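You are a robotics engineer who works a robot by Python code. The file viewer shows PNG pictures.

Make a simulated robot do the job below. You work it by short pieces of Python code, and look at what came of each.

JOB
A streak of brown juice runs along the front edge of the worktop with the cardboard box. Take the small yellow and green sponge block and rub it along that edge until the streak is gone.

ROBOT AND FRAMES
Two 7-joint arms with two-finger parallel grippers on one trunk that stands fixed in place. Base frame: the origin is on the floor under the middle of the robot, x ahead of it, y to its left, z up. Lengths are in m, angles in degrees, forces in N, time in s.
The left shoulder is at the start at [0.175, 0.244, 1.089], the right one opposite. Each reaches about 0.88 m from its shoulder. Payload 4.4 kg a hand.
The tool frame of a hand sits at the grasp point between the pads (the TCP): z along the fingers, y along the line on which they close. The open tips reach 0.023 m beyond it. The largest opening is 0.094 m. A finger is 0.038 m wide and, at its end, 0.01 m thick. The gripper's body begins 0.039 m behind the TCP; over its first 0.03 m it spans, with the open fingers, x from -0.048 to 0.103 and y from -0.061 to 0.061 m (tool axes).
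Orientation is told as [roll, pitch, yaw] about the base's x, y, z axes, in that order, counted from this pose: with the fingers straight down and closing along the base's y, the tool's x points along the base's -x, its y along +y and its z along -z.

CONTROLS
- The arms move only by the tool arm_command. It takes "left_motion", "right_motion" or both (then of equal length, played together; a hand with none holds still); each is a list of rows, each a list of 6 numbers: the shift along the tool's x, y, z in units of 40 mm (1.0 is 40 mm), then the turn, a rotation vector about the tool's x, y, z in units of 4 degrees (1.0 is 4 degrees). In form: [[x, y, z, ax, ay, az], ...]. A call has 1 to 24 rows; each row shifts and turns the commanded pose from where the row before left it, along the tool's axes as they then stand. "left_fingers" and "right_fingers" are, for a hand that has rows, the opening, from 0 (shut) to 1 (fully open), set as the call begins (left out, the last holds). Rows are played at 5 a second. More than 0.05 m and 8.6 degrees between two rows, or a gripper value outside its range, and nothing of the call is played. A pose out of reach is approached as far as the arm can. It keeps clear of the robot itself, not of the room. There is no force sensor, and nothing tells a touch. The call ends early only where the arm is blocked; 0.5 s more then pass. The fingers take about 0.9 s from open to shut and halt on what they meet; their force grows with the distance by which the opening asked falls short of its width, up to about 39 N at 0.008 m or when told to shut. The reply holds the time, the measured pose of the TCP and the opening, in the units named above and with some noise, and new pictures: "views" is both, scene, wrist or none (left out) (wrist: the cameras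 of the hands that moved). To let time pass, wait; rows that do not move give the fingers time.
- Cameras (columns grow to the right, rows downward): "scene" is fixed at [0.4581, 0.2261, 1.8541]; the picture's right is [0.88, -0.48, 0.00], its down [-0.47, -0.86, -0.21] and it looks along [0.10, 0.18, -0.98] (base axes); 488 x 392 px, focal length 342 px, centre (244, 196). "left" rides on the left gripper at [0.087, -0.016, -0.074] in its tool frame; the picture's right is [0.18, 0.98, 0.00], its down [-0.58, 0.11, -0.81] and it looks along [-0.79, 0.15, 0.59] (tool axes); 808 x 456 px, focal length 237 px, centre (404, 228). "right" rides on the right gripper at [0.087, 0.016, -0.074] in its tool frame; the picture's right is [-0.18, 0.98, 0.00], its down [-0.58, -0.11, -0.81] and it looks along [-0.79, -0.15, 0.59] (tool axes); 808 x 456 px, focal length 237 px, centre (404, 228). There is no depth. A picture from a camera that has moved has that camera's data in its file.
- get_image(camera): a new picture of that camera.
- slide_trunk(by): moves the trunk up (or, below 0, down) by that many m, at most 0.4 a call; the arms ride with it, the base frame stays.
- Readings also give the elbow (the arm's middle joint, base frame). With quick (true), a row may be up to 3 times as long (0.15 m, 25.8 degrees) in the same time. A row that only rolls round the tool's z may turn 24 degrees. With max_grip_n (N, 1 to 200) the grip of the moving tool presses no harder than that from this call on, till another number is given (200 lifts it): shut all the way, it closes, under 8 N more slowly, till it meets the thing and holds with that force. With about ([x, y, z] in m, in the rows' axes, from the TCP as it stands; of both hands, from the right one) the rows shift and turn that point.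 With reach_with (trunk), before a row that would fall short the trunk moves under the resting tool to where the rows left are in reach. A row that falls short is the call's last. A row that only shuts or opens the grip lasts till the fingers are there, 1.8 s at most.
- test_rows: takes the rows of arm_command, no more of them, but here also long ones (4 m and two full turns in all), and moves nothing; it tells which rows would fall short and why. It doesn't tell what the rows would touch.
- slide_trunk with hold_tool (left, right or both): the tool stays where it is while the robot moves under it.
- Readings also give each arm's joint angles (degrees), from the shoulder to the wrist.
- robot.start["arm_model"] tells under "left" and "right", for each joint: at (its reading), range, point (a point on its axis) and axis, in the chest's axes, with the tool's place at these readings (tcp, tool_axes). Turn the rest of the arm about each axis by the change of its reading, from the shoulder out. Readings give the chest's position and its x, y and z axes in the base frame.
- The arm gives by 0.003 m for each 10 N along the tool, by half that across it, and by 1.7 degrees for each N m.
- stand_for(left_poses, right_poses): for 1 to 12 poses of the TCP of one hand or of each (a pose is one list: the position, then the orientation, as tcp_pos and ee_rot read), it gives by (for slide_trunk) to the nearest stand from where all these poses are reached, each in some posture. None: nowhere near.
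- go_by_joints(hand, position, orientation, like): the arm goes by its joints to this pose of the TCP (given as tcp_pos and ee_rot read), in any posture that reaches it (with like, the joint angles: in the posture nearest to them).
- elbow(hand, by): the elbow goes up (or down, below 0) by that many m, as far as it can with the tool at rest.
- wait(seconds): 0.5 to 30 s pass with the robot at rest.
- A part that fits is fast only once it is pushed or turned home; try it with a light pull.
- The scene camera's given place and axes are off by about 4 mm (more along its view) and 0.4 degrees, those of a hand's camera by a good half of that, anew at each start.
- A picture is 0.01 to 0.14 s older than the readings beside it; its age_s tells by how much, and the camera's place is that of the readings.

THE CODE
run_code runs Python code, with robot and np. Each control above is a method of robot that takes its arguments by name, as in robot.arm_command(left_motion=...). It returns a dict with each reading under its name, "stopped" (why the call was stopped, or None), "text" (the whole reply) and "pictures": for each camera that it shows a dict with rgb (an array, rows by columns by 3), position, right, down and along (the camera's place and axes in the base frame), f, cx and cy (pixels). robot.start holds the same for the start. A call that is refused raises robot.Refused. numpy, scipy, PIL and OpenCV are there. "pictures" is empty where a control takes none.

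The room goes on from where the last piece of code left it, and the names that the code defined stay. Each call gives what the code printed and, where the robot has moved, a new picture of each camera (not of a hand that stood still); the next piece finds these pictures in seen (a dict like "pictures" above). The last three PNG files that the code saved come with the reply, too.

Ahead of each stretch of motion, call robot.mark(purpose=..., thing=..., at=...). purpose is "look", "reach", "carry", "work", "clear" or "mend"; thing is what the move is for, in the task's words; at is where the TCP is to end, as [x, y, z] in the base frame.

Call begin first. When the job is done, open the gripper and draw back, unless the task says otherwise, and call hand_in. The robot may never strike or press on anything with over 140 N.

Request:
begin()

```text
The code runs in /workdir/runs/start0.
t: 0.0
left_tcp_pos: [0.3794, 0.5222, 1.0884]
left_ee_rot: [0.0, 0.0, 0.1]
left_grip_width: 0.094
left_joint angles: [-29.0, 75.2, 89.2, 126.8, 108.2, -115.2, 21.8]
left_elbow: [0.0823, 0.6074, 1.0941]
right_tcp_pos: [0.4564, 0.0557, 1.1782]
right_ee_rot: [-0.1, 0.0, 0.0]
right_grip_width: 0.0941
right_joint angles: [129.5, 31.1, -44.0, 113.8, -65.5, 115.2, -60.4]
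right_elbow: [0.5848, -0.2245, 1.1827]
trunk travel left (down, up): [-0.1, 0.288]
chest position: [0.1658, 0.0007, 1.0905]
chest axes: [[0.8521, -0.0002, -0.5234], [0.0002, 1.0, 0.0], [0.5234, -0.0001, 0.8521]]
at 0 s; pictures: scene, right, left
```

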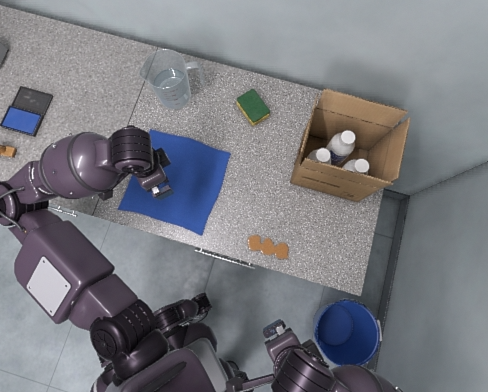

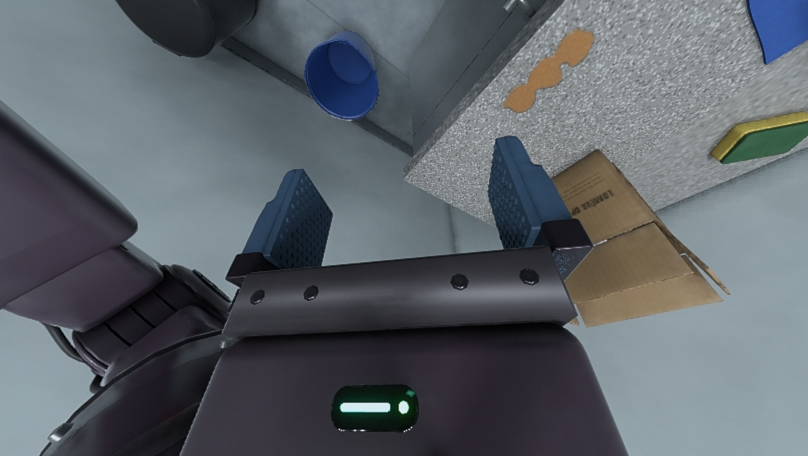

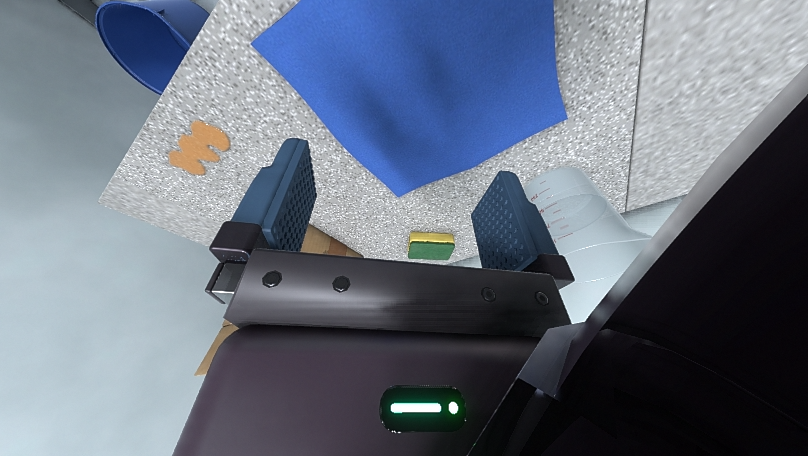

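```python
import numpy as np, cv2
from PIL import Image
S=robot.start
print(S.keys())
for k,v in S.items():
    if k not in('pictures','text'): print(k,v)
P=S['pictures']
for k,p in P.items():
    print(k,{a:b for a,b in p.items() if a!='rgb'})
def up(p,box,s,name):
    x0,y0,x1,y1=box
    im=Image.fromarray(p['rgb'][y0:y1,x0:x1]).resize(((x1-x0)*s,(y1-y0)*s),Image.BICUBIC); im.save(name)
up(P['scene'],(110,30,430,330),4,'a.png')
up(P['left'],(60,0,660,300),2,'b.png')
up(P['right'],(380,0,808,330),3,'c.png')
```

```text
dict_keys(['stopped', 'text', 't', 'left_tcp_pos', 'left_ee_rot', 'left_grip_width', 'left_joint angles', 'left_elbow', 'right_tcp_pos', 'right_ee_rot', 'right_grip_width', 'right_joint angles', 'right_elbow', 'trunk travel left (down, up)', 'chest position', 'chest axes', 'pictures', 'arm_model'])
stopped None
t 0.0
left_tcp_pos [0.3794, 0.5222, 1.0884]
left_ee_rot [0.0, 0.0, 0.1]
left_grip_width 0.094
left_joint angles [-29.0, 75.2, 89.2, 126.8, 108.2, -115.2, 21.8]
left_elbow [0.0823, 0.6074, 1.0941]
right_tcp_pos [0.4564, 0.0557, 1.1782]
right_ee_rot [-0.1, 0.0, 0.0]
right_grip_width 0.0941
right_joint angles [129.5, 31.1, -44.0, 113.8, -65.5, 115.2, -60.4]
right_elbow [0.5848, -0.2245, 1.1827]
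trunk travel left (down, up) [-0.1, 0.288]
chest position [0.1658, 0.0007, 1.0905]
chest axes [[0.8521, -0.0002, -0.5234], [0.0002, 1.0, 0.0], [0.5234, -0.0001, 0.8521]]
arm_model {'left': {'at': [-29.02, 75.21, 89.19, 126.84, 108.18, -115.17, 21.85], 'range': [[-66.0, 170.0], [-23.0, 147.0], [-147.0, 147.0], [2.0, 144.0], [-164.0, 164.0], [-115.0, 115.0], [-172.0, 172.0]], 'point': [[0.02, 0.1708, 0.0], [0.0094, 0.244, 0.0026], [-0.0195, 0.3504, -0.0189], [-0.0734, 0.6078, -0.042], [-0.0173, 0.6, 0.0582], [0.0987, 0.5209, 0.2466], [0.1274, 0.5209, 0.1998]], 'axis': [[0.0, -0.9553, -0.2955], [0.8744, 0.1434, -0.4635], [0.257, -0.9472, 0.1918], [0.8685, 0.1393, -0.4758], [-0.4933, 0.3368, -0.802], [-0.317, -0.9282, -0.1947], [-0.5233, 0.0, 0.8522]], 'slides': [False, False, False, False, False, False, False], 'tcp': [0.1834, 0.5209, 0.1086], 'tool_axes': [[-0.8522, 0.0, -0.5233], [-0.0001, 1.0, 0.0], [0.5233, 0.0, -0.8522]]}, 'right': {'at': [129.49, 31.05, -44.01, 113.77, -65.54, 115.16, -60.43], 'range': [[-66.0, 170.0], [-23.0, 147.0], [-147.0, 147.0], [2.0, 144.0], [-164.0, 164.0], [-115.0, 115.0], [-172.0, 172.0]], 'point': [[0.02, -0.1708, 0.0], [0.0369, -0.2342, 0.0342], [0.121, -0.2394, 0.1084], [0.307, -0.225, 0.2952], [0.2578, -0.1286, 0.3341], [0.1161, 0.0565, 0.3645], [0.1449, 0.0565, 0.3176]], 'axis': [[0.0, -0.9553, 0.2955], [0.6359, -0.2281, -0.7373], [0.7493, -0.0465, 0.6606], [-0.5749, -0.541, 0.6139], [-0.603, 0.7873, 0.1291], [-0.7415, -0.4934, -0.4546], [0.5227, 0.0, -0.8525]], 'slides': [False, False, False, False, False, False, False], 'tcp': [0.2008, 0.0565, 0.2264], 'tool_axes': [[-0.8525, 0.0001, -0.5227], [0.0, 1.0, 0.0], [0.5227, 0.0, -0.8525]]}}
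scene {'position': array([0.4581, 0.2261, 1.8541]), 'right': array([ 0.877 , -0.4804,  0.    ]), 'down': array([-0.4699, -0.8577, -0.2086]), 'along': array([ 0.1002,  0.183 , -0.978 ]), 'f': 341.8, 'cx': 244.0, 'cy': 196.0, 'age_s': 0.108}
right {'position': array([0.3699, 0.0712, 1.2547]), 'right': array([ 1.842e-01,  9.829e-01, -9.000e-04]), 'down': array([ 0.5822, -0.1083,  0.8058]), 'along': array([ 0.7919, -0.1489, -0.5922]), 'f': 236.6, 'cx': 404.0, 'cy': 228.0, 'age_s': 0.022}
left {'position': array([0.2916, 0.5044, 1.1619]), 'right': array([-1.833e-01,  9.830e-01,  5.000e-04]), 'down': array([0.581 , 0.108 , 0.8067]), 'along': array([ 0.793 ,  0.1481, -0.591 ]), 'f': 236.6, 'cx': 404.0, 'cy': 228.0, 'age_s': 0.04}
at 0 s; pictures: a.png, b.png, c.png
```

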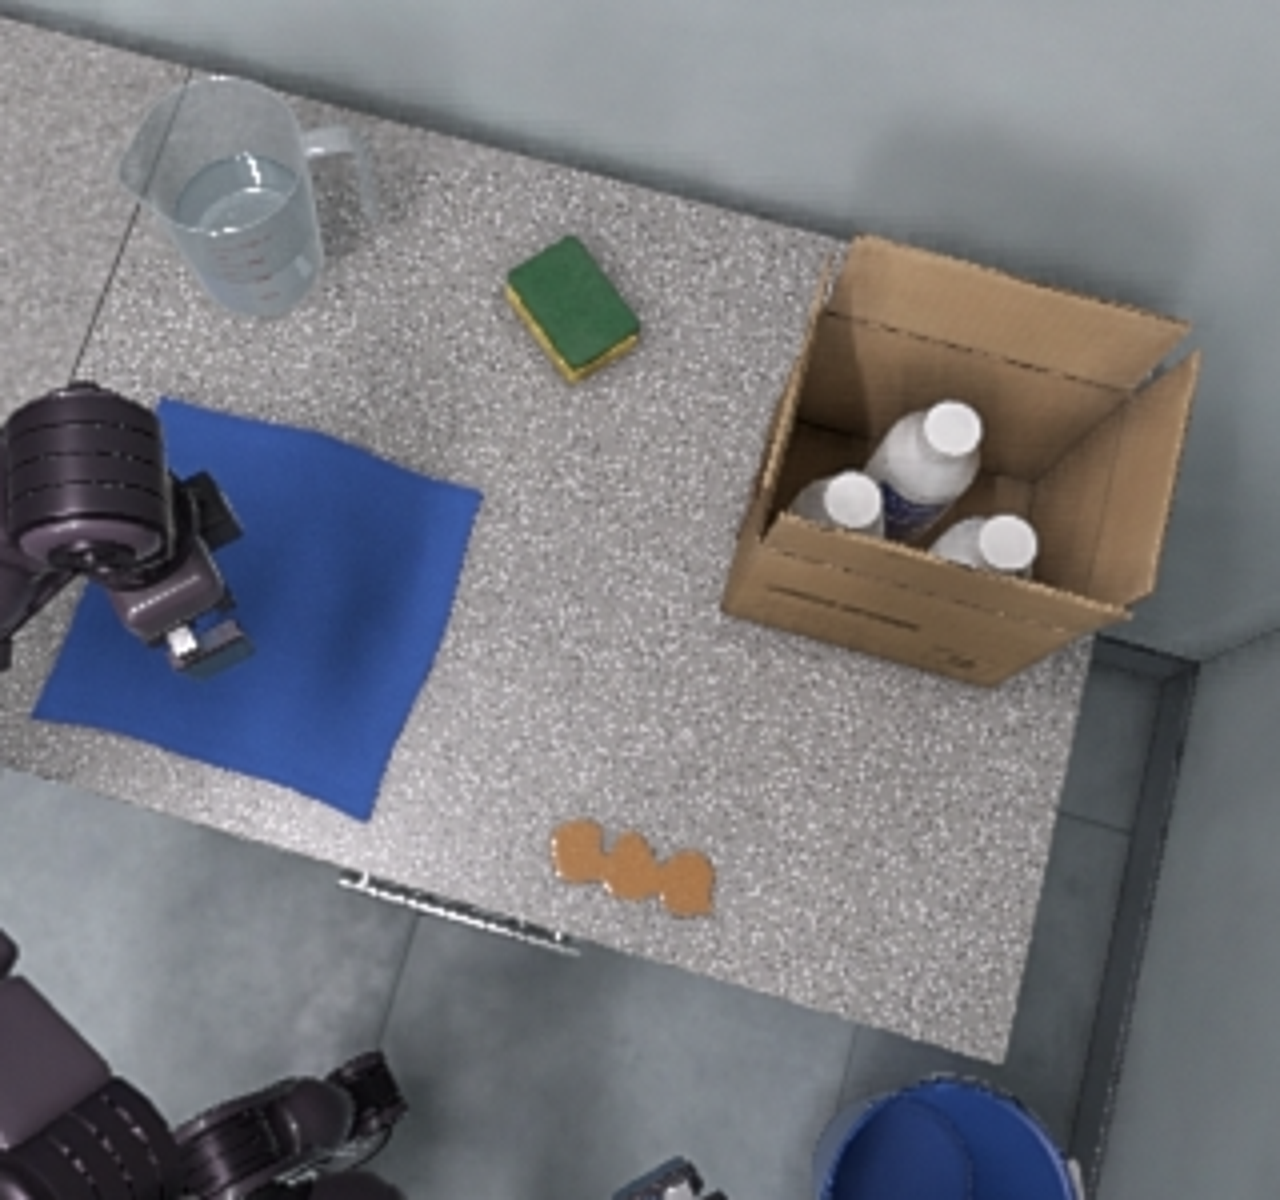

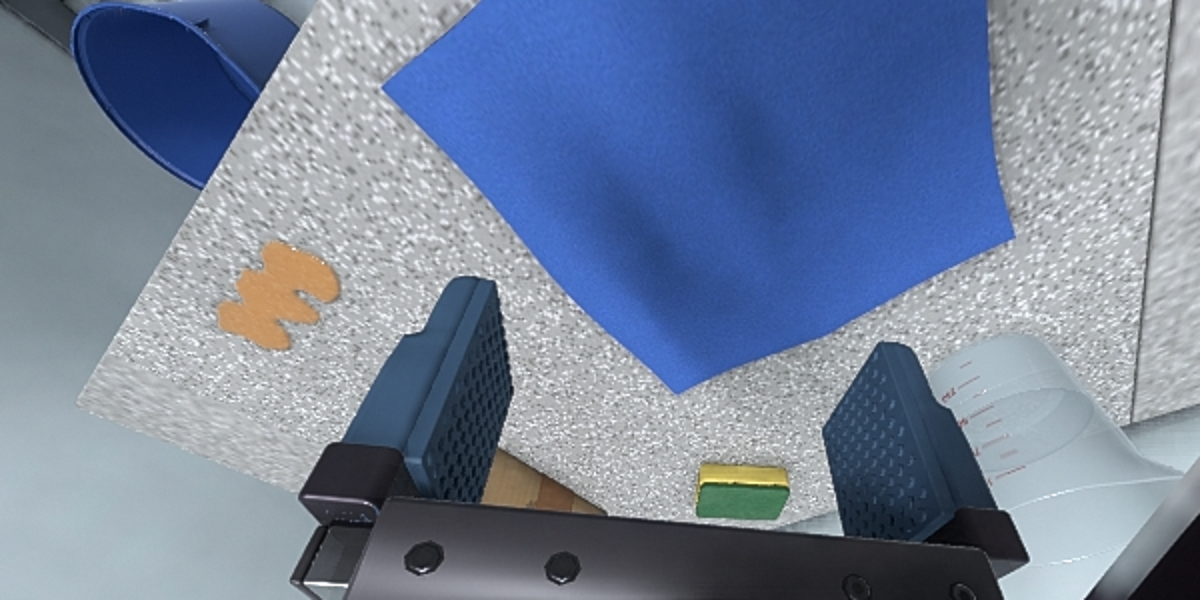

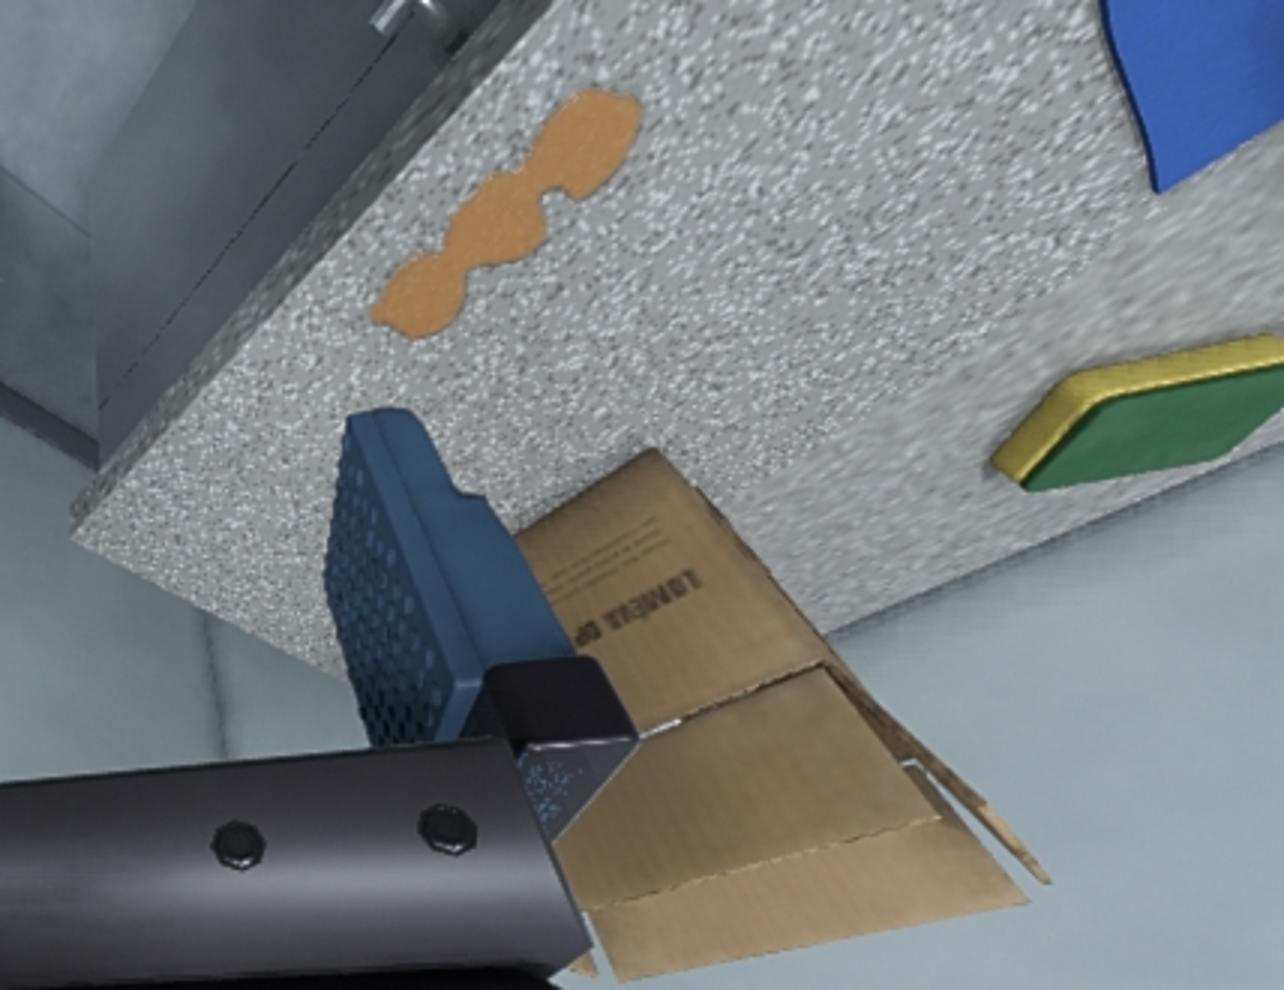

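```python
def ray(p,u,v):
    d=p['along']+p['right']*(u-p['cx'])/p['f']+p['down']*(v-p['cy'])/p['f']
    return np.array(p['position']),d/np.linalg.norm(d)
def tri(obs):
    A=np.zeros((3,3));b=np.zeros(3);R=[]
    for p,u,v in obs:
        o,d=ray(p,u,v);M=np.eye(3)-np.outer(d,d);A+=M;b+=M@o;R.append((o,M))
    x=np.linalg.solve(A,b)
    return x.round(4),[round(float(np.linalg.norm(M@(x-o))),4) for o,M in R]
def onz(p,u,v,z):
    o,d=ray(p,u,v);return o+d*(z-o[2])/d[2]
def proj(p,x):
    r=np.array(x)-p['position'];z=r@p['along']
    return np.array([p['cx']+p['f']*(r@p['right'])/z,p['cy']+p['f']*(r@p['down'])/z])
s,l,r=P['scene'],P['left'],P['right']
print('corner',tri([(s,360.75,295.5),(l,99,202.5),(r,404,180)]))
print('cloth1',tri([(s,202,235),(l,251.5,44)]))
print('cloth2',tri([(s,230.75,153.5),(l,399.5,197),(r,766,64)]))
print('cloth3',tri([(s,110+162/4,30+398/4),(l,60+1014/2,236/2)]))
print('box',tri([(s,291,182.5),(r,597.7,149.3)]))
def smask(p):
    h=cv2.cvtColor(p['rgb'],cv2.COLOR_RGB2HSV)
    return (h[...,0]>8)&(h[...,0]<20)&(h[...,1]>80)&(h[...,2]>120)
cs=[]
for p,box in((s,(240,225,295,265)),(l,(160,110,240,185)),(r,(495,20,600,120))):
    m=smask(p);mm=np.zeros_like(m);mm[box[1]:box[3],box[0]:box[2]]=True;m&=mm
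    v,u=np.nonzero(m);cs.append((p,u.mean()+.5,v.mean()+.5));print(len(u),u.mean(),v.mean())
print('streak',tri(cs))
up(s,(225,80,285,135),16,'a.png')
up(l,(395,220,470,270),14,'b.png')
up(r,(700,95,808,175),10,'c.png')
```

```text
corner (array([0.7123, 0.0076, 0.8665]), [0.0042, 0.0034, 0.0031])
cloth1 (array([0.3994, 0.3683, 0.8725]), [0.0015, 0.0015])
cloth2 (array([0.5902, 0.548 , 0.8713]), [0.0047, 0.0045, 0.0029])
cloth3 (array([0.4071, 0.727 , 0.882 ]), [0.0018, 0.0018])
box (array([0.7008, 0.378 , 0.8736]), [0.0009, 0.0009])
499 268.312625250501 246.71543086172343
1739 198.5531914893617 147.30132259919495
2232 550.3817204301075 69.32437275985663
streak (array([0.5484, 0.2502, 0.8675]), [0.0051, 0.002, 0.0039])
at 0 s; pictures: a.png, b.png, c.png
```

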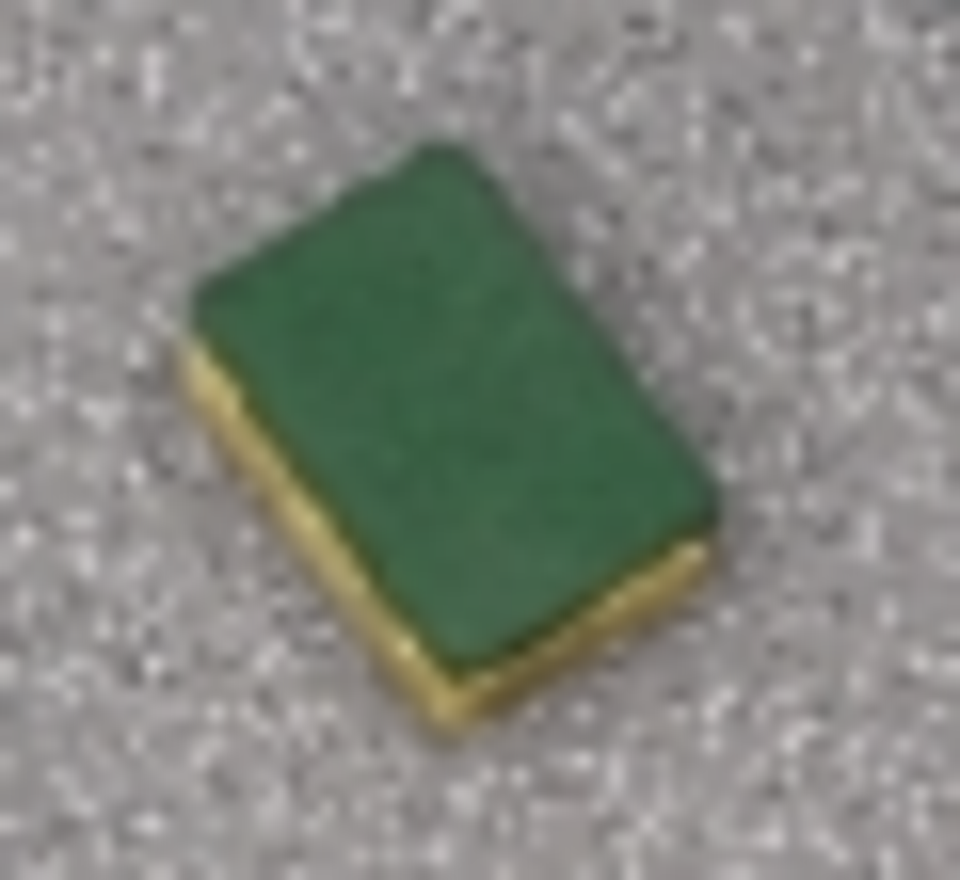

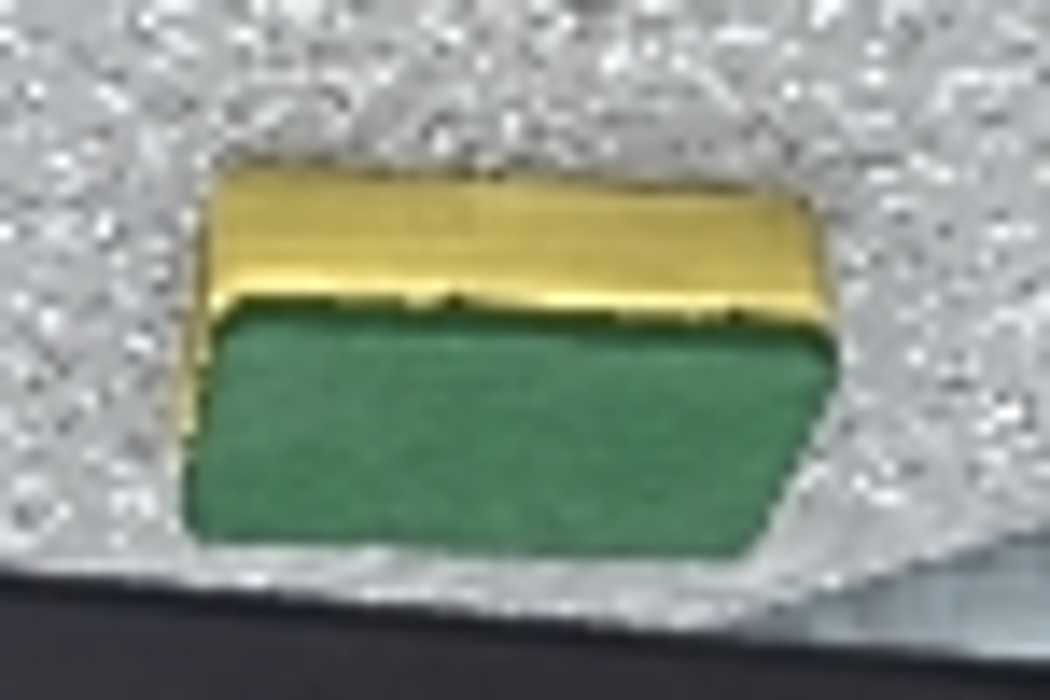

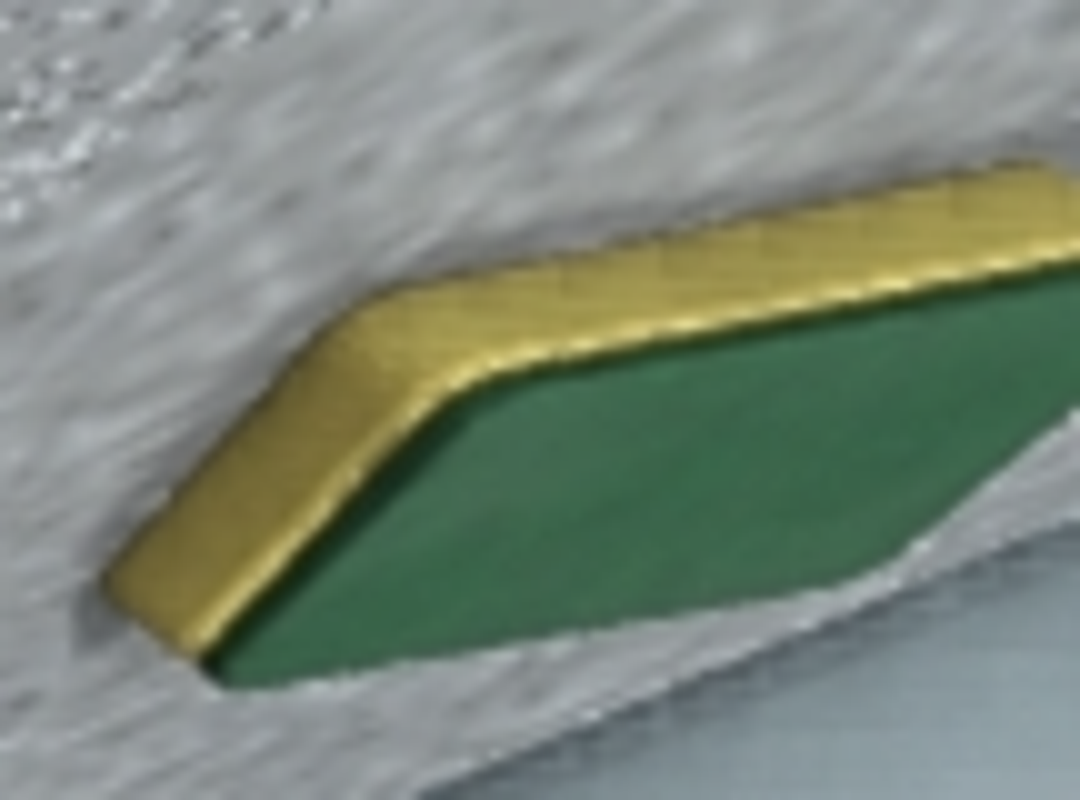

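```python
sc={'A':(225+185/16,80+297/16),'B':(225+445/16,80+130/16),'C':(225+730/16,80+505/16),'D':(225+460/16,80+672/16)}
lc={'D':(395+218/14,220+325/14),'A':(395+845/14,220+355/14),'B':(395+755/14,220+562/14),'C':(395+178/14,220+545/14)}
rc={'D':(748,136),'C':(721.5,164.2),'B':(786.5,153.5)}
for k in 'ABCD':
    obs=[(s,*sc[k]),(l,*lc[k])]+([(r,*rc[k])] if k in rc else [])
    print(k,tri(obs),onz(s,*sc[k],.9).round(4),onz(l,*lc[k],.9).round(4))
print('D bottom',tri([(s,225+445/16,80+745/16),(l,395+215/14,220+160/14),(r,736.5,124.5)]))
Z=.87
e=[onz(s,110+u/4,30+v/4,Z) for u,v in((0,765),(300,858),(700,972),(1003,1062),(1090,640))]
print(np.round(e,4))
e2=[onz(l,60+u/2,v/2,Z) for u,v in((320,0),(200,190),(78,405))];print(np.round(e2,4))
e3=[onz(r,380+u/3,v/3,Z) for u,v in((555,0),(72,540))];print(np.round(e3,4))
for nm,p,box in(('s',s,(240,225,295,265)),('l',l,(160,110,240,185)),('r',r,(495,20,600,120))):
    m=smask(p);mm=np.zeros_like(m);mm[box[1]:box[3],box[0]:box[2]]=True;m&=mm
    v,u=np.nonzero(m);X=np.array([onz(p,a+.5,b+.5,Z) for a,b in zip(u,v)])[:,:2]
    c=X.mean(0);U,Sg,Vt=np.linalg.svd(X-c,full_matrices=False);q=(X-c)@Vt.T
    print(nm,c,Vt[0],np.degrees(np.arctan2(Vt[0,1],Vt[0,0])),q.min(0),q.max(0))
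print('box base',[onz(s,110+u/4,30+v/4,Z).round(3) for u,v in((724,610),(993,688))])
print('box flap',tri([(s,110+783/4,30+515/4),(r,380+940/3,818/3)]),tri([(s,110+1128/4,30+612/4),(r,380+592/3,910/3)]))
print('jug',onz(s,110+262/4,30+260/4,Z))
print('wall',onz(s,110+300/4,30+98/4,Z),onz(s,110+830/4,30+240/4,Z))
```

```text
A (array([0.6811, 0.683 , 0.901 ]), [0.0022, 0.0022]) [0.6815 0.681  0.9   ] [0.6836 0.6863 0.9   ]
B (array([0.7451, 0.6898, 0.9002]), [0.0037, 0.0039, 0.0043]) [0.7417 0.6877 0.9   ] [0.7471 0.6945 0.9   ]
C (array([0.7531, 0.5959, 0.9014]), [0.0029, 0.0036, 0.0023]) [0.7512 0.5942 0.9   ] [0.7588 0.6002 0.9   ]
D (array([0.6935, 0.5908, 0.899 ]), [0.003, 0.0024, 0.0033]) [0.6902 0.5892 0.9   ] [0.6925 0.593  0.9   ]
D bottom (array([0.6896, 0.5899, 0.8718]), [0.0027, 0.0026, 0.0025])
[[0.1824 0.5312 0.87  ]
 [0.343  0.367  0.87  ]
 [0.5537 0.161  0.87  ]
 [0.7072 0.0075 0.87  ]
 [0.9266 0.2295 0.87  ]]
[[0.3717 0.3508 0.87  ]
 [0.4747 0.2456 0.87  ]
 [0.7074 0.018  0.87  ]]
[[0.47   0.2466 0.87  ]
 [0.7129 0.0066 0.87  ]]
s [0.5491942  0.24528597] [ 0.69792631 -0.71616958] -45.73913252553749 [-0.05977828 -0.02350325] [0.0580193  0.02080867]
l [0.54757579 0.25376357] [ 0.69942007 -0.71471083] -45.619505663805015 [-0.05585348 -0.02085944] [0.06570522 0.02491674]
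r [0.54732943 0.25121903] [ 0.69870111 -0.71541369] -45.67711305569571 [-0.0543     -0.02111169] [0.06777496 0.0245461 ]
box base [array([0.701, 0.379, 0.87 ]), array([0.844, 0.233, 0.87 ])]
box flap (array([0.6945, 0.3698, 1.1273]), [0.0009, 0.0009]) (array([0.8123, 0.255 , 1.1316]), [0.0276, 0.0276])
jug [0.52607248 0.79820283 0.87      ]
wall [0.61631176 0.91149262 0.87      ] [0.92629489 0.59858282 0.87      ]
at 0 s; pictures: none, as the robot has not moved
```

```python
from scipy.spatial.transform import Rotation as Rot, Slerp
R0=np.diag([-1.,1,-1])
def ori(rpy): return Rot.from_euler('xyz',rpy,degrees=True).as_matrix()@R0
def rows_from(p,R,poses):
    out=[];p=np.array(p,float)
    for q,Q in poses:
        q=np.array(q,float)
        d=R.T@(q-p)/0.04; w=Rot.from_matrix(R.T@Q).as_rotvec(degrees=True)/4
        out.append([float(x) for x in np.r_[d,w]]);p,R=q,Q
    return out
cmd_p=np.array(S['left_tcp_pos']);cmd_R=ori(S['left_ee_rot'])
SP=np.array([.718,.640]);ST=np.array([.548,.250]);ea=np.array([1,-1])/2**.5;en=np.array([1,1])/2**.5
for g,w in((96,45),(-84,-45),(-84,-135)):
    poses=[([*SP,1.0],ori([0,0,g])),([*SP,.903],ori([0,0,g])),([*SP,.96],ori([0,0,g])),([*(ST-.09*ea),.95],ori([0,0,w])),([*(ST-.09*ea),.9],ori([0,0,w])),([*(ST+.09*ea),.9],ori([0,0,w]))]
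    t=robot.test_rows(left_motion=rows_from(cmd_p,cmd_R,poses))
    print(g,w,t['text'])
    print(robot.stand_for(left_poses=[[*map(float,q),0,0,(g if i<3 else w)] for i,(q,Q) in enumerate(poses)])['text'])
print('jug rim',tri([(s,110+122/4,30+170/4),(l,60+1180/2,478/2)]))
```

```text
96 45 every row is in reach
by: 0.0
-84 -45 every row is in reach
by: 0.0
-84 -135 every row is in reach
by: 0.0
jug rim (array([0.462 , 0.8218, 1.0123]), [0.0004, 0.0004])
at 0 s; pictures: scene
```

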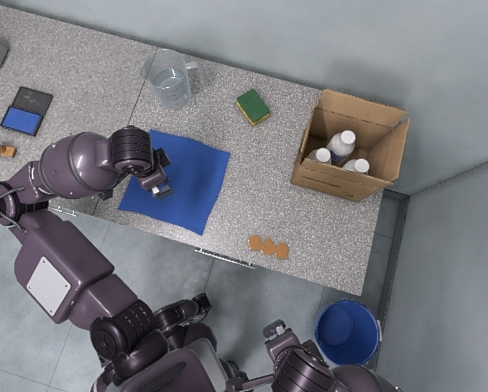

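```python
def prof(n,ramp=2):
    v=np.array([min(1,(i+1)/(ramp+1),(n-i)/(ramp+1)) for i in range(n)],float)
    return np.cumsum(v)/v.sum()
def bez(pts,t):
    pts=[np.array(p,float) for p in pts]
    while len(pts)>1: pts=[a*(1-t)+b*t for a,b in zip(pts,pts[1:])]
    return pts[0]
def play(poses,**kw):
    global cmd_p,cmd_R,last
    rows=rows_from(cmd_p,cmd_R,poses)
    last=robot.arm_command(left_motion=rows,**kw)
    cmd_p,cmd_R=np.array(poses[-1][0],float),poses[-1][1]
    print('cmd',cmd_p.round(4),'stopped',last['stopped']);print(last['text'])
    return last
ts=prof(15)
poses=[(bez([cmd_p,[.62,.62,1.07],[*SP,1.02],[*SP,.965]],t),ori([0,0,.1+95.9*t])) for t in ts]
rows=np.array(rows_from(cmd_p,cmd_R,poses));print(np.linalg.norm(rows[:,:3],axis=1).max()*.04,np.linalg.norm(rows[:,3:],axis=1).max()*4)
t=robot.test_rows(left_motion=rows.tolist());print(t['text'])
if 'every row' in t['text']:
    robot.mark(purpose='reach',thing='yellow and green sponge block',at=[.718,.640,.965])
    play(poses,left_fingers=1.0)
```

```text
0.05187798100439789 7.376923076923084
every row is in reach
Traceback (most recent call last):
  File "code5", line 22, in <module>
    play(poses,left_fingers=1.0)
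    ~~~~^^^^^^^^^^^^^^^^^^^^^^^^
  File "code5", line 12, in play
    last=robot.arm_command(left_motion=rows,**kw)
Refused: row 3 steps farther than a row can; nothing moved
at 0 s; pictures: scene
```

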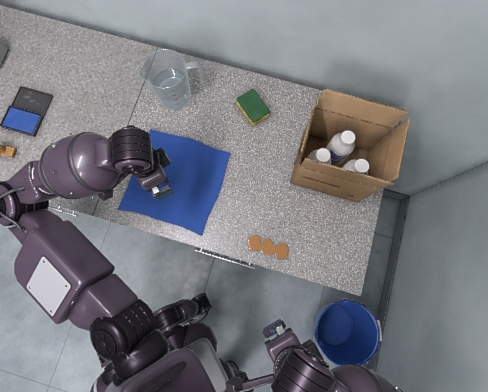

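```python
def curve(ctrl,y0,y1,n,ramp=2):
    tt=np.linspace(0,1,400);X=np.array([bez(ctrl,t) for t in tt]);L=np.r_[0,np.cumsum(np.linalg.norm(np.diff(X,axis=0),axis=1))];L/=L[-1]
    return [(np.array([np.interp(f,L,X[:,k]) for k in range(3)]),ori([0,0,y0+(y1-y0)*f])) for f in prof(n,ramp)]
poses=curve([cmd_p,[.62,.62,1.07],[*SP,1.02],[*SP,.965]],.1,96,15)
rows=np.array(rows_from(cmd_p,cmd_R,poses));print(np.linalg.norm(rows[:,:3],axis=1).max()*.04,np.linalg.norm(rows[:,3:],axis=1).max()*4)
robot.mark(purpose='reach',thing='yellow and green sponge block',at=[.718,.640,.965])
_=play(poses,left_fingers=1.0)
```

```text
0.03074995821657076 7.376923076923084
cmd [0.718 0.64  0.965] stopped None
t: 3.5
left_tcp_pos: [0.7191, 0.6379, 0.9649]
left_ee_rot: [0.1, -0.3, 96.1]
left_grip_width: 0.094
left_joint angles: [-50.0, 128.9, 60.8, 53.0, 120.1, -78.4, 83.7]
left_elbow: [0.3872, 0.5369, 1.1816]
right_tcp_pos: [0.4562, 0.0556, 1.1784]
right_ee_rot: [-0.1, 0.0, 0.0]
right_grip_width: 0.0941
right_joint angles: [130.4, 31.0, -43.7, 113.7, -65.1, 115.4, -60.0]
right_elbow: [0.5856, -0.223, 1.1803]
left joints allow a turn about the tool's z of: [250.0, -90.0]
trunk travel left (down, up): [-0.1, 0.288]
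chest position: [0.1677, -0.0, 1.0885]
chest axes: [[0.8468, 0.0, -0.5319], [0.0, 1.0, 0.0001], [0.5319, -0.0001, 0.8468]]
at 4 s; pictures: scene, left
```

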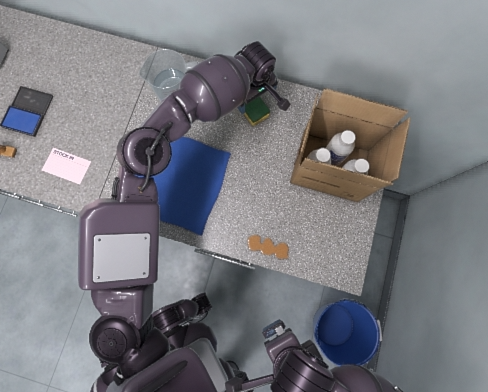

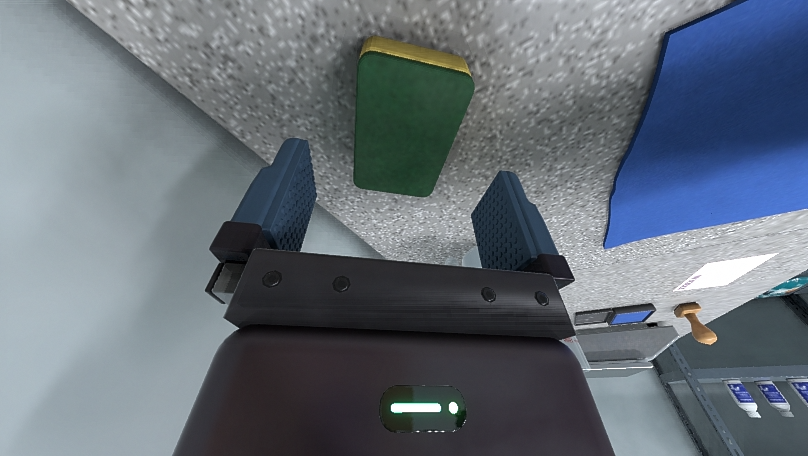

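```python
l1=seen['left'];up(l1,(330,20,500,210),6,'a.png')
h=cv2.cvtColor(l1['rgb'],cv2.COLOR_RGB2HSV)
m=((h[...,0]>45)&(h[...,0]<90)&(h[...,1]>60)).astype(np.uint8);m[215:]=0;m[:,:330]=0;m[:,500:]=0
m=cv2.morphologyEx(m,cv2.MORPH_OPEN,np.ones((3,3)))
c=max(cv2.findContours(m,cv2.RETR_EXTERNAL,cv2.CHAIN_APPROX_NONE)[0],key=len)[:,0]
for z in(.896,.9,.904):
    X=np.array([onz(l1,u+.5,v+.5,z)[:2] for u,v in c],np.float32)
    print(z,cv2.minAreaRect(X*1000))
print('cloth2',tri([(l,399.5,197),(l1,666,33)]),tri([(s,230.75,153.5),(l,399.5,197),(r,766,64),(l1,666,33)]))
print('cloth3',tri([(l,60+1014/2,236/2),(l1,604.5,247.5)]))
```

```text
0.896 ((716.3826293945312, 647.5135498046875), (66.85469055175781, 98.79371643066406), 5.130107879638672)
0.9 ((717.1537475585938, 644.8930053710938), (64.99496459960938, 96.04561614990234), 5.130175590515137)
0.904 ((717.9246215820312, 642.2723388671875), (63.135311126708984, 93.29756164550781), 5.130149841308594)
cloth2 (array([0.5904, 0.5524, 0.8729]), [0.0002, 0.0002]) (array([0.5902, 0.5494, 0.871 ]), [0.0057, 0.0033, 0.0035, 0.0033])
cloth3 (array([0.4098, 0.7359, 0.8747]), [0.0008, 0.0008])
at 4 s; pictures: a.png
```

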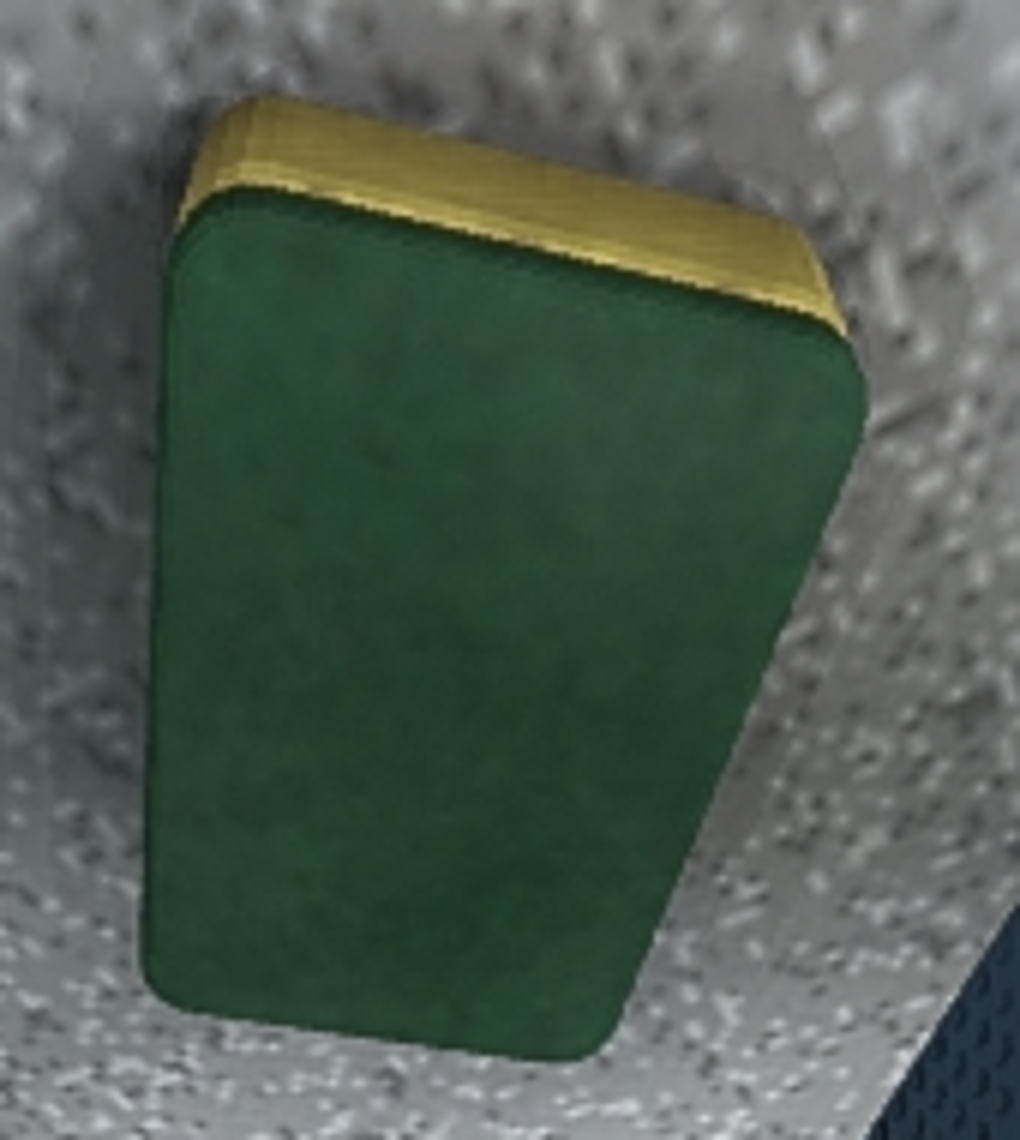

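```python
G=np.array([.717,.644,.904]);GY=95.2
robot.mark(purpose='reach',thing='yellow and green sponge block',at=G.tolist())
poses=curve([cmd_p,[.717,.644,.94],G],96,GY,4,1)
_=play(poses)
_=play([poses[-1]],left_fingers=0.0,max_grip_n=25)
```

```text
cmd [0.717 0.644 0.904] stopped None
t: 4.9
left_tcp_pos: [0.718, 0.6409, 0.903]
left_ee_rot: [-0.2, -0.1, 95.3]
left_grip_width: 0.094
left_joint angles: [-56.4, 132.5, 55.2, 51.4, 127.8, -69.6, 79.9]
left_elbow: [0.4057, 0.5301, 1.1647]
right_tcp_pos: [0.4559, 0.0555, 1.1786]
right_ee_rot: [-0.1, 0.0, 0.0]
right_grip_width: 0.0941
right_joint angles: [129.5, 31.1, -44.0, 113.8, -65.5, 115.2, -60.4]
right_elbow: [0.5802, -0.2252, 1.1812]
left joints allow a turn about the tool's z of: [250.0, -100.0]
trunk travel left (down, up): [-0.1, 0.288]
chest position: [0.1656, -0.0008, 1.0916]
chest axes: [[0.8523, 0.0, -0.5231], [0.0, 1.0, 0.0], [0.5231, 0.0, 0.8523]]
cmd [0.717 0.644 0.904] stopped None
t: 8.2
left_tcp_pos: [0.7177, 0.641, 0.9034]
left_ee_rot: [-0.2, -0.2, 95.3]
left_grip_width: 0.0309
left_joint angles: [-56.2, 132.3, 55.1, 51.7, 127.6, -69.5, 80.1]
left_elbow: [0.4047, 0.5336, 1.1665]
right_tcp_pos: [0.4564, 0.0556, 1.1781]
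right_ee_rot: [-0.1, 0.1, 0.0]
right_grip_width: 0.0941
right_joint angles: [129.5, 31.1, -44.0, 113.8, -65.5, 115.2, -60.4]
right_elbow: [0.5804, -0.2247, 1.1804]
left joints allow a turn about the tool's z of: [250.0, -100.0]
trunk travel left (down, up): [-0.1, 0.288]
chest position: [0.1659, -0.0009, 1.0914]
chest axes: [[0.852, 0.0, -0.5235], [0.0, 1.0, 0.0001], [0.5235, -0.0001, 0.852]]
at 8 s; pictures: scene, left
```

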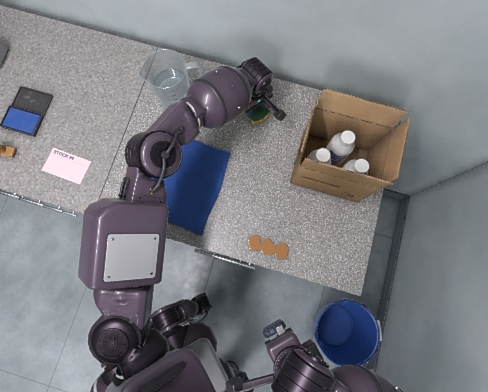

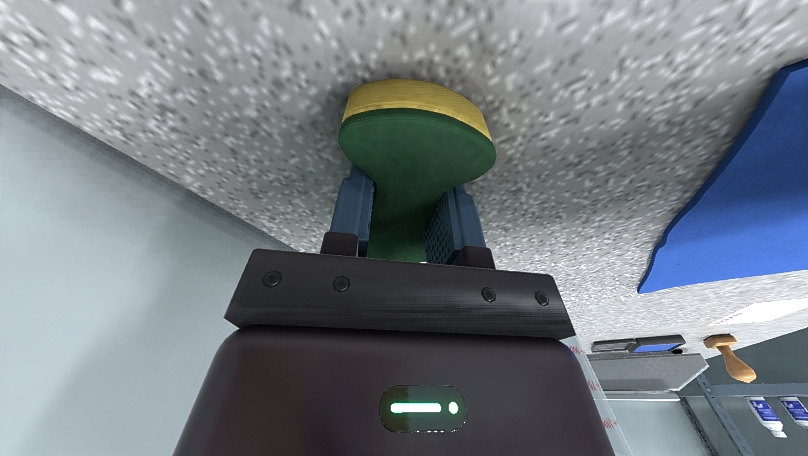

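```python
def an(a,n,z): return np.array([*(a*ea+n*en),z])
W0=an(.115,.565,.922)
poses=curve([cmd_p,[.717,.644,1.0],[.60,.53,.99],an(.10,.60,.98),W0],GY,45,17)
rows=np.array(rows_from(cmd_p,cmd_R,poses));print(np.linalg.norm(rows[:,:3],axis=1).max()*.04,np.linalg.norm(rows[:,3:],axis=1).max()*4)
for q,Q in poses:
    cor=[q+Q@np.array([x,y,-.05]) for x in(-.048,.103) for y in(-.061,.061)]
    print(q.round(3),round(max(c[:2]@ea for c in cor),3),round(q[:2]@en,3))
t=robot.test_rows(left_motion=rows_from(cmd_p,cmd_R,poses+[(an(.115,.565,.899),ori([0,0,45])),(an(.31,.565,.899),ori([0,0,45]))]));print(t['text'])
if 'every row' in t['text']:
    robot.mark(purpose='carry',thing='yellow and green sponge block',at=W0.tolist())
    _=play(poses,max_grip_n=15)
```

```text
0.030196463021331083 3.346666666666681
[0.716 0.643 0.914] 0.169 0.962
[0.712 0.639 0.933] 0.169 0.955
[0.698 0.624 0.954] 0.167 0.934
[0.679 0.603 0.967] 0.167 0.907
[0.66  0.581 0.974] 0.167 0.878
[0.641 0.558 0.978] 0.167 0.848
[0.623 0.534 0.98 ] 0.167 0.818
[0.604 0.51  0.98 ] 0.167 0.788
[0.586 0.486 0.979] 0.168 0.758
[0.569 0.462 0.977] 0.169 0.729
[0.552 0.437 0.974] 0.169 0.699
[0.535 0.412 0.969] 0.17 0.67
[0.519 0.387 0.962] 0.172 0.641
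[0.504 0.362 0.954] 0.173 0.613
[0.491 0.339 0.942] 0.175 0.586
[0.483 0.324 0.93 ] 0.176 0.571
[0.481 0.318 0.922] 0.176 0.565
every row is in reach
cmd [0.4808 0.3182 0.922 ] stopped None
t: 12.1
left_tcp_pos: [0.4801, 0.3173, 0.9221]
left_ee_rot: [0.1, 0.3, 44.9]
left_grip_width: 0.0308
left_joint angles: [-28.9, 112.0, 53.4, 138.7, 94.7, -71.3, 105.1]
left_elbow: [0.2887, 0.5855, 1.1905]
right_tcp_pos: [0.4562, 0.0557, 1.1783]
right_ee_rot: [-0.1, 0.0, 0.0]
right_grip_width: 0.0941
right_joint angles: [129.5, 31.1, -44.0, 113.8, -65.5, 115.2, -60.4]
right_elbow: [0.5804, -0.2247, 1.1804]
left joints allow a turn about the tool's z of: [270.0, -60.0]
trunk travel left (down, up): [-0.1, 0.288]
chest position: [0.1658, -0.0007, 1.0915]
chest axes: [[0.8521, -0.0001, -0.5234], [0.0, 1.0, -0.0001], [0.5234, 0.0, 0.8521]]
at 12 s; pictures: scene, left
```

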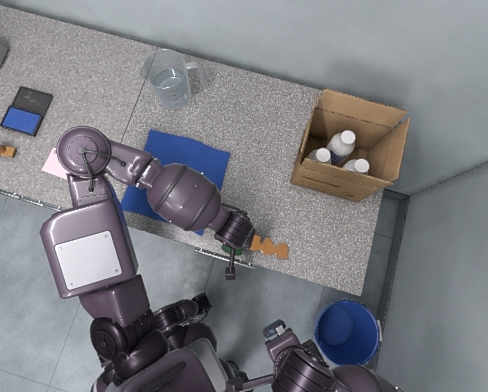

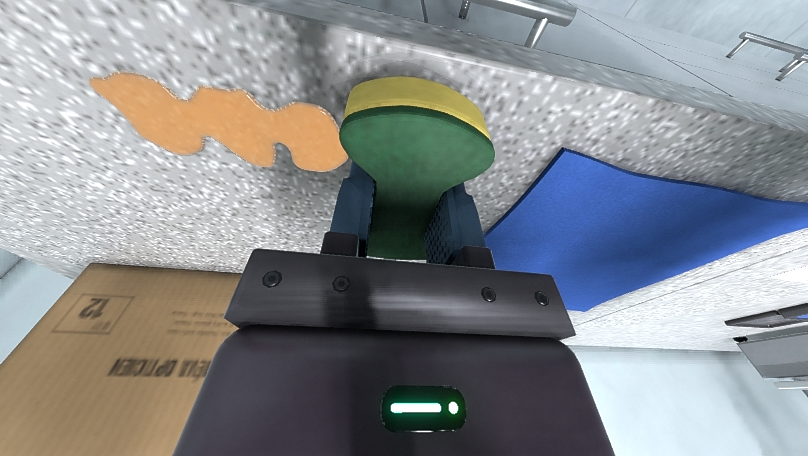

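```python
l2=seen['left'];s2=seen['scene']
print('cloth1',tri([(l,251.5,44),(l2,563,148)]))
def outline(p,box,z):
    m=smask(p);mm=np.zeros_like(m);mm[box[1]:box[3],box[0]:box[2]]=True;m&=mm
    m=cv2.morphologyEx(m.astype(np.uint8),cv2.MORPH_OPEN,np.ones((2,2)))
    c=max(cv2.findContours(m,cv2.RETR_EXTERNAL,cv2.CHAIN_APPROX_NONE)[0],key=len)[:,0]
    X=np.array([onz(p,u+.5,v+.5,z)[:2] for u,v in c]);return np.c_[X@ea,X@en]
for z in(.866,.870,.874):
    for nm,p,box in(('s',s,(240,225,295,265)),('l',l,(160,110,240,185)),('r',r,(495,20,600,120)),('l2',l2,(80,60,350,180))):
        q=outline(p,box,z);print(z,nm,q.min(0).round(4),q.max(0).round(4))
    print('edge',[round(float(onz(l2,u,v,z)[:2]@en),4) for u,v in((240,5),(560,75))])
up(l2,(280,20,560,270),4,'a.png')
```

```text
cloth1 (array([0.3998, 0.3695, 0.8736]), [0.0005, 0.0005])
0.866 s [0.1587 0.5393] [0.2767 0.5838]
0.866 l [0.1566 0.5469] [0.2802 0.5937]
0.866 r [0.1543 0.5483] [0.2778 0.5947]
0.866 l2 [0.149  0.5482] [0.276  0.5977]
edge [0.5122, 0.5111]
0.87 s [0.1588 0.539 ] [0.2762 0.5834]
0.87 l [0.1525 0.5472] [0.2744 0.5932]
0.87 r [0.1549 0.5459] [0.2771 0.5918]
0.87 l2 [0.1484 0.546 ] [0.2715 0.594 ]
edge [0.5112, 0.51]
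0.874 s [0.1588 0.5388] [0.2758 0.583 ]
0.874 l [0.1483 0.5474] [0.2686 0.5928]
0.874 r [0.1555 0.5435] [0.2765 0.5889]
0.874 l2 [0.1478 0.5438] [0.267  0.5903]
edge [0.5101, 0.509]
at 12 s; pictures: a.png
```

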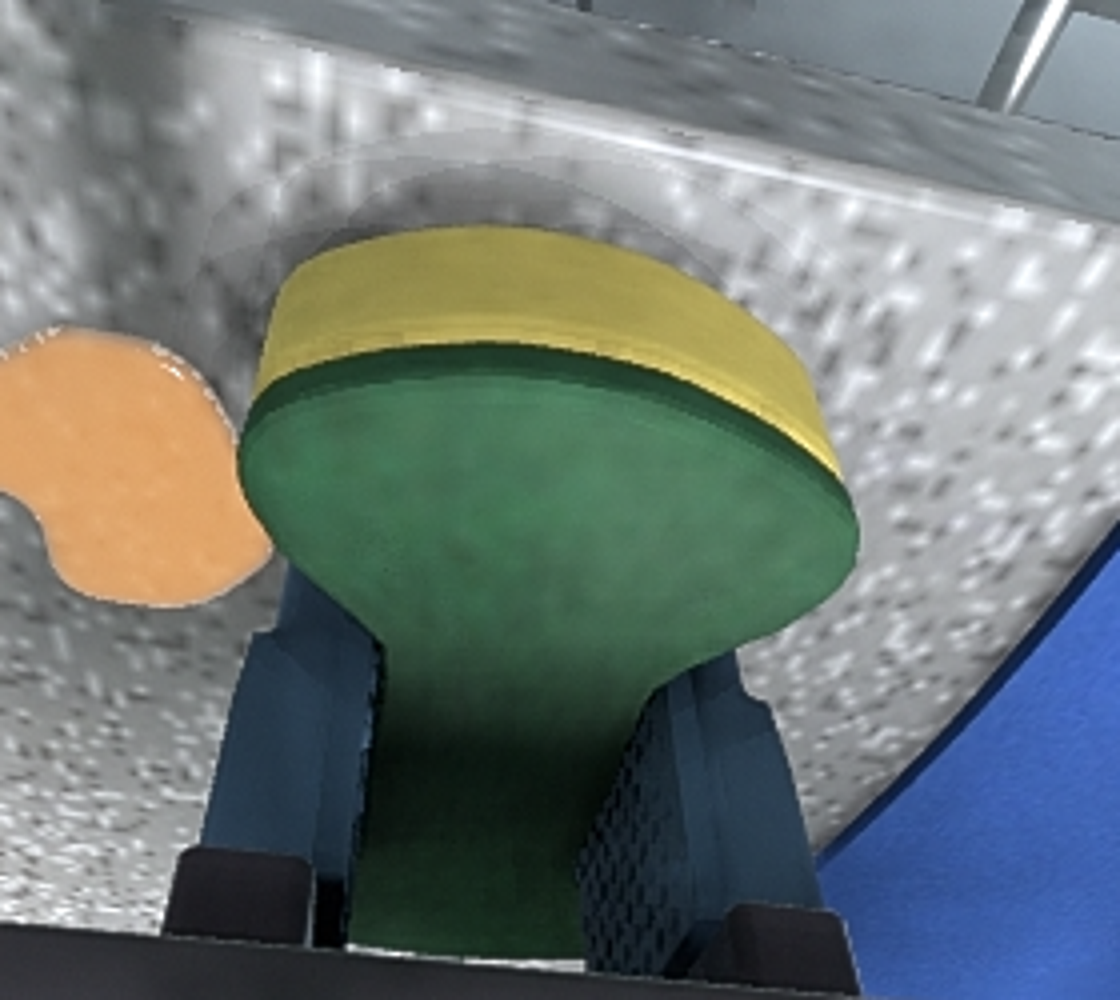

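```python
RW=ori([0,0,45]);N=.569;ZW=.8995
def stroke(a0,a1,n,z=None,nn=None): return [(an(a0+(a1-a0)*f,N if nn is None else nn,ZW if z is None else z),RW) for f in prof(n,1)]
poses=[(an(.115,.567,.912),RW),(an(.116,N,.903),RW),(an(.119,N,ZW),RW)]+stroke(.119,.305,11)
robot.mark(purpose='work',thing='streak of brown juice',at=poses[-1][0].tolist())
_=play(poses)
```

```text
cmd [0.618  0.1867 0.8995] stopped None
t: 15.2
left_tcp_pos: [0.6174, 0.1852, 0.9011]
left_ee_rot: [0.0, 0.0, 44.9]
left_grip_width: 0.0308
left_joint angles: [-37.4, 146.6, 60.1, 113.5, 104.8, -59.9, 109.3]
left_elbow: [0.4595, 0.4465, 1.228]
right_tcp_pos: [0.4559, 0.0557, 1.1782]
right_ee_rot: [-0.1, 0.0, 0.0]
right_grip_width: 0.0941
right_joint angles: [129.7, 31.0, -43.9, 113.8, -65.4, 115.2, -60.3]
right_elbow: [0.5809, -0.225, 1.1802]
left joints allow a turn about the tool's z of: [280.0, -60.0]
trunk travel left (down, up): [-0.1, 0.288]
chest position: [0.1659, -0.0005, 1.0903]
chest axes: [[0.8509, 0.0, -0.5253], [-0.0001, 1.0, 0.0], [0.5253, 0.0, 0.8509]]
at 15 s; pictures: scene, left
```

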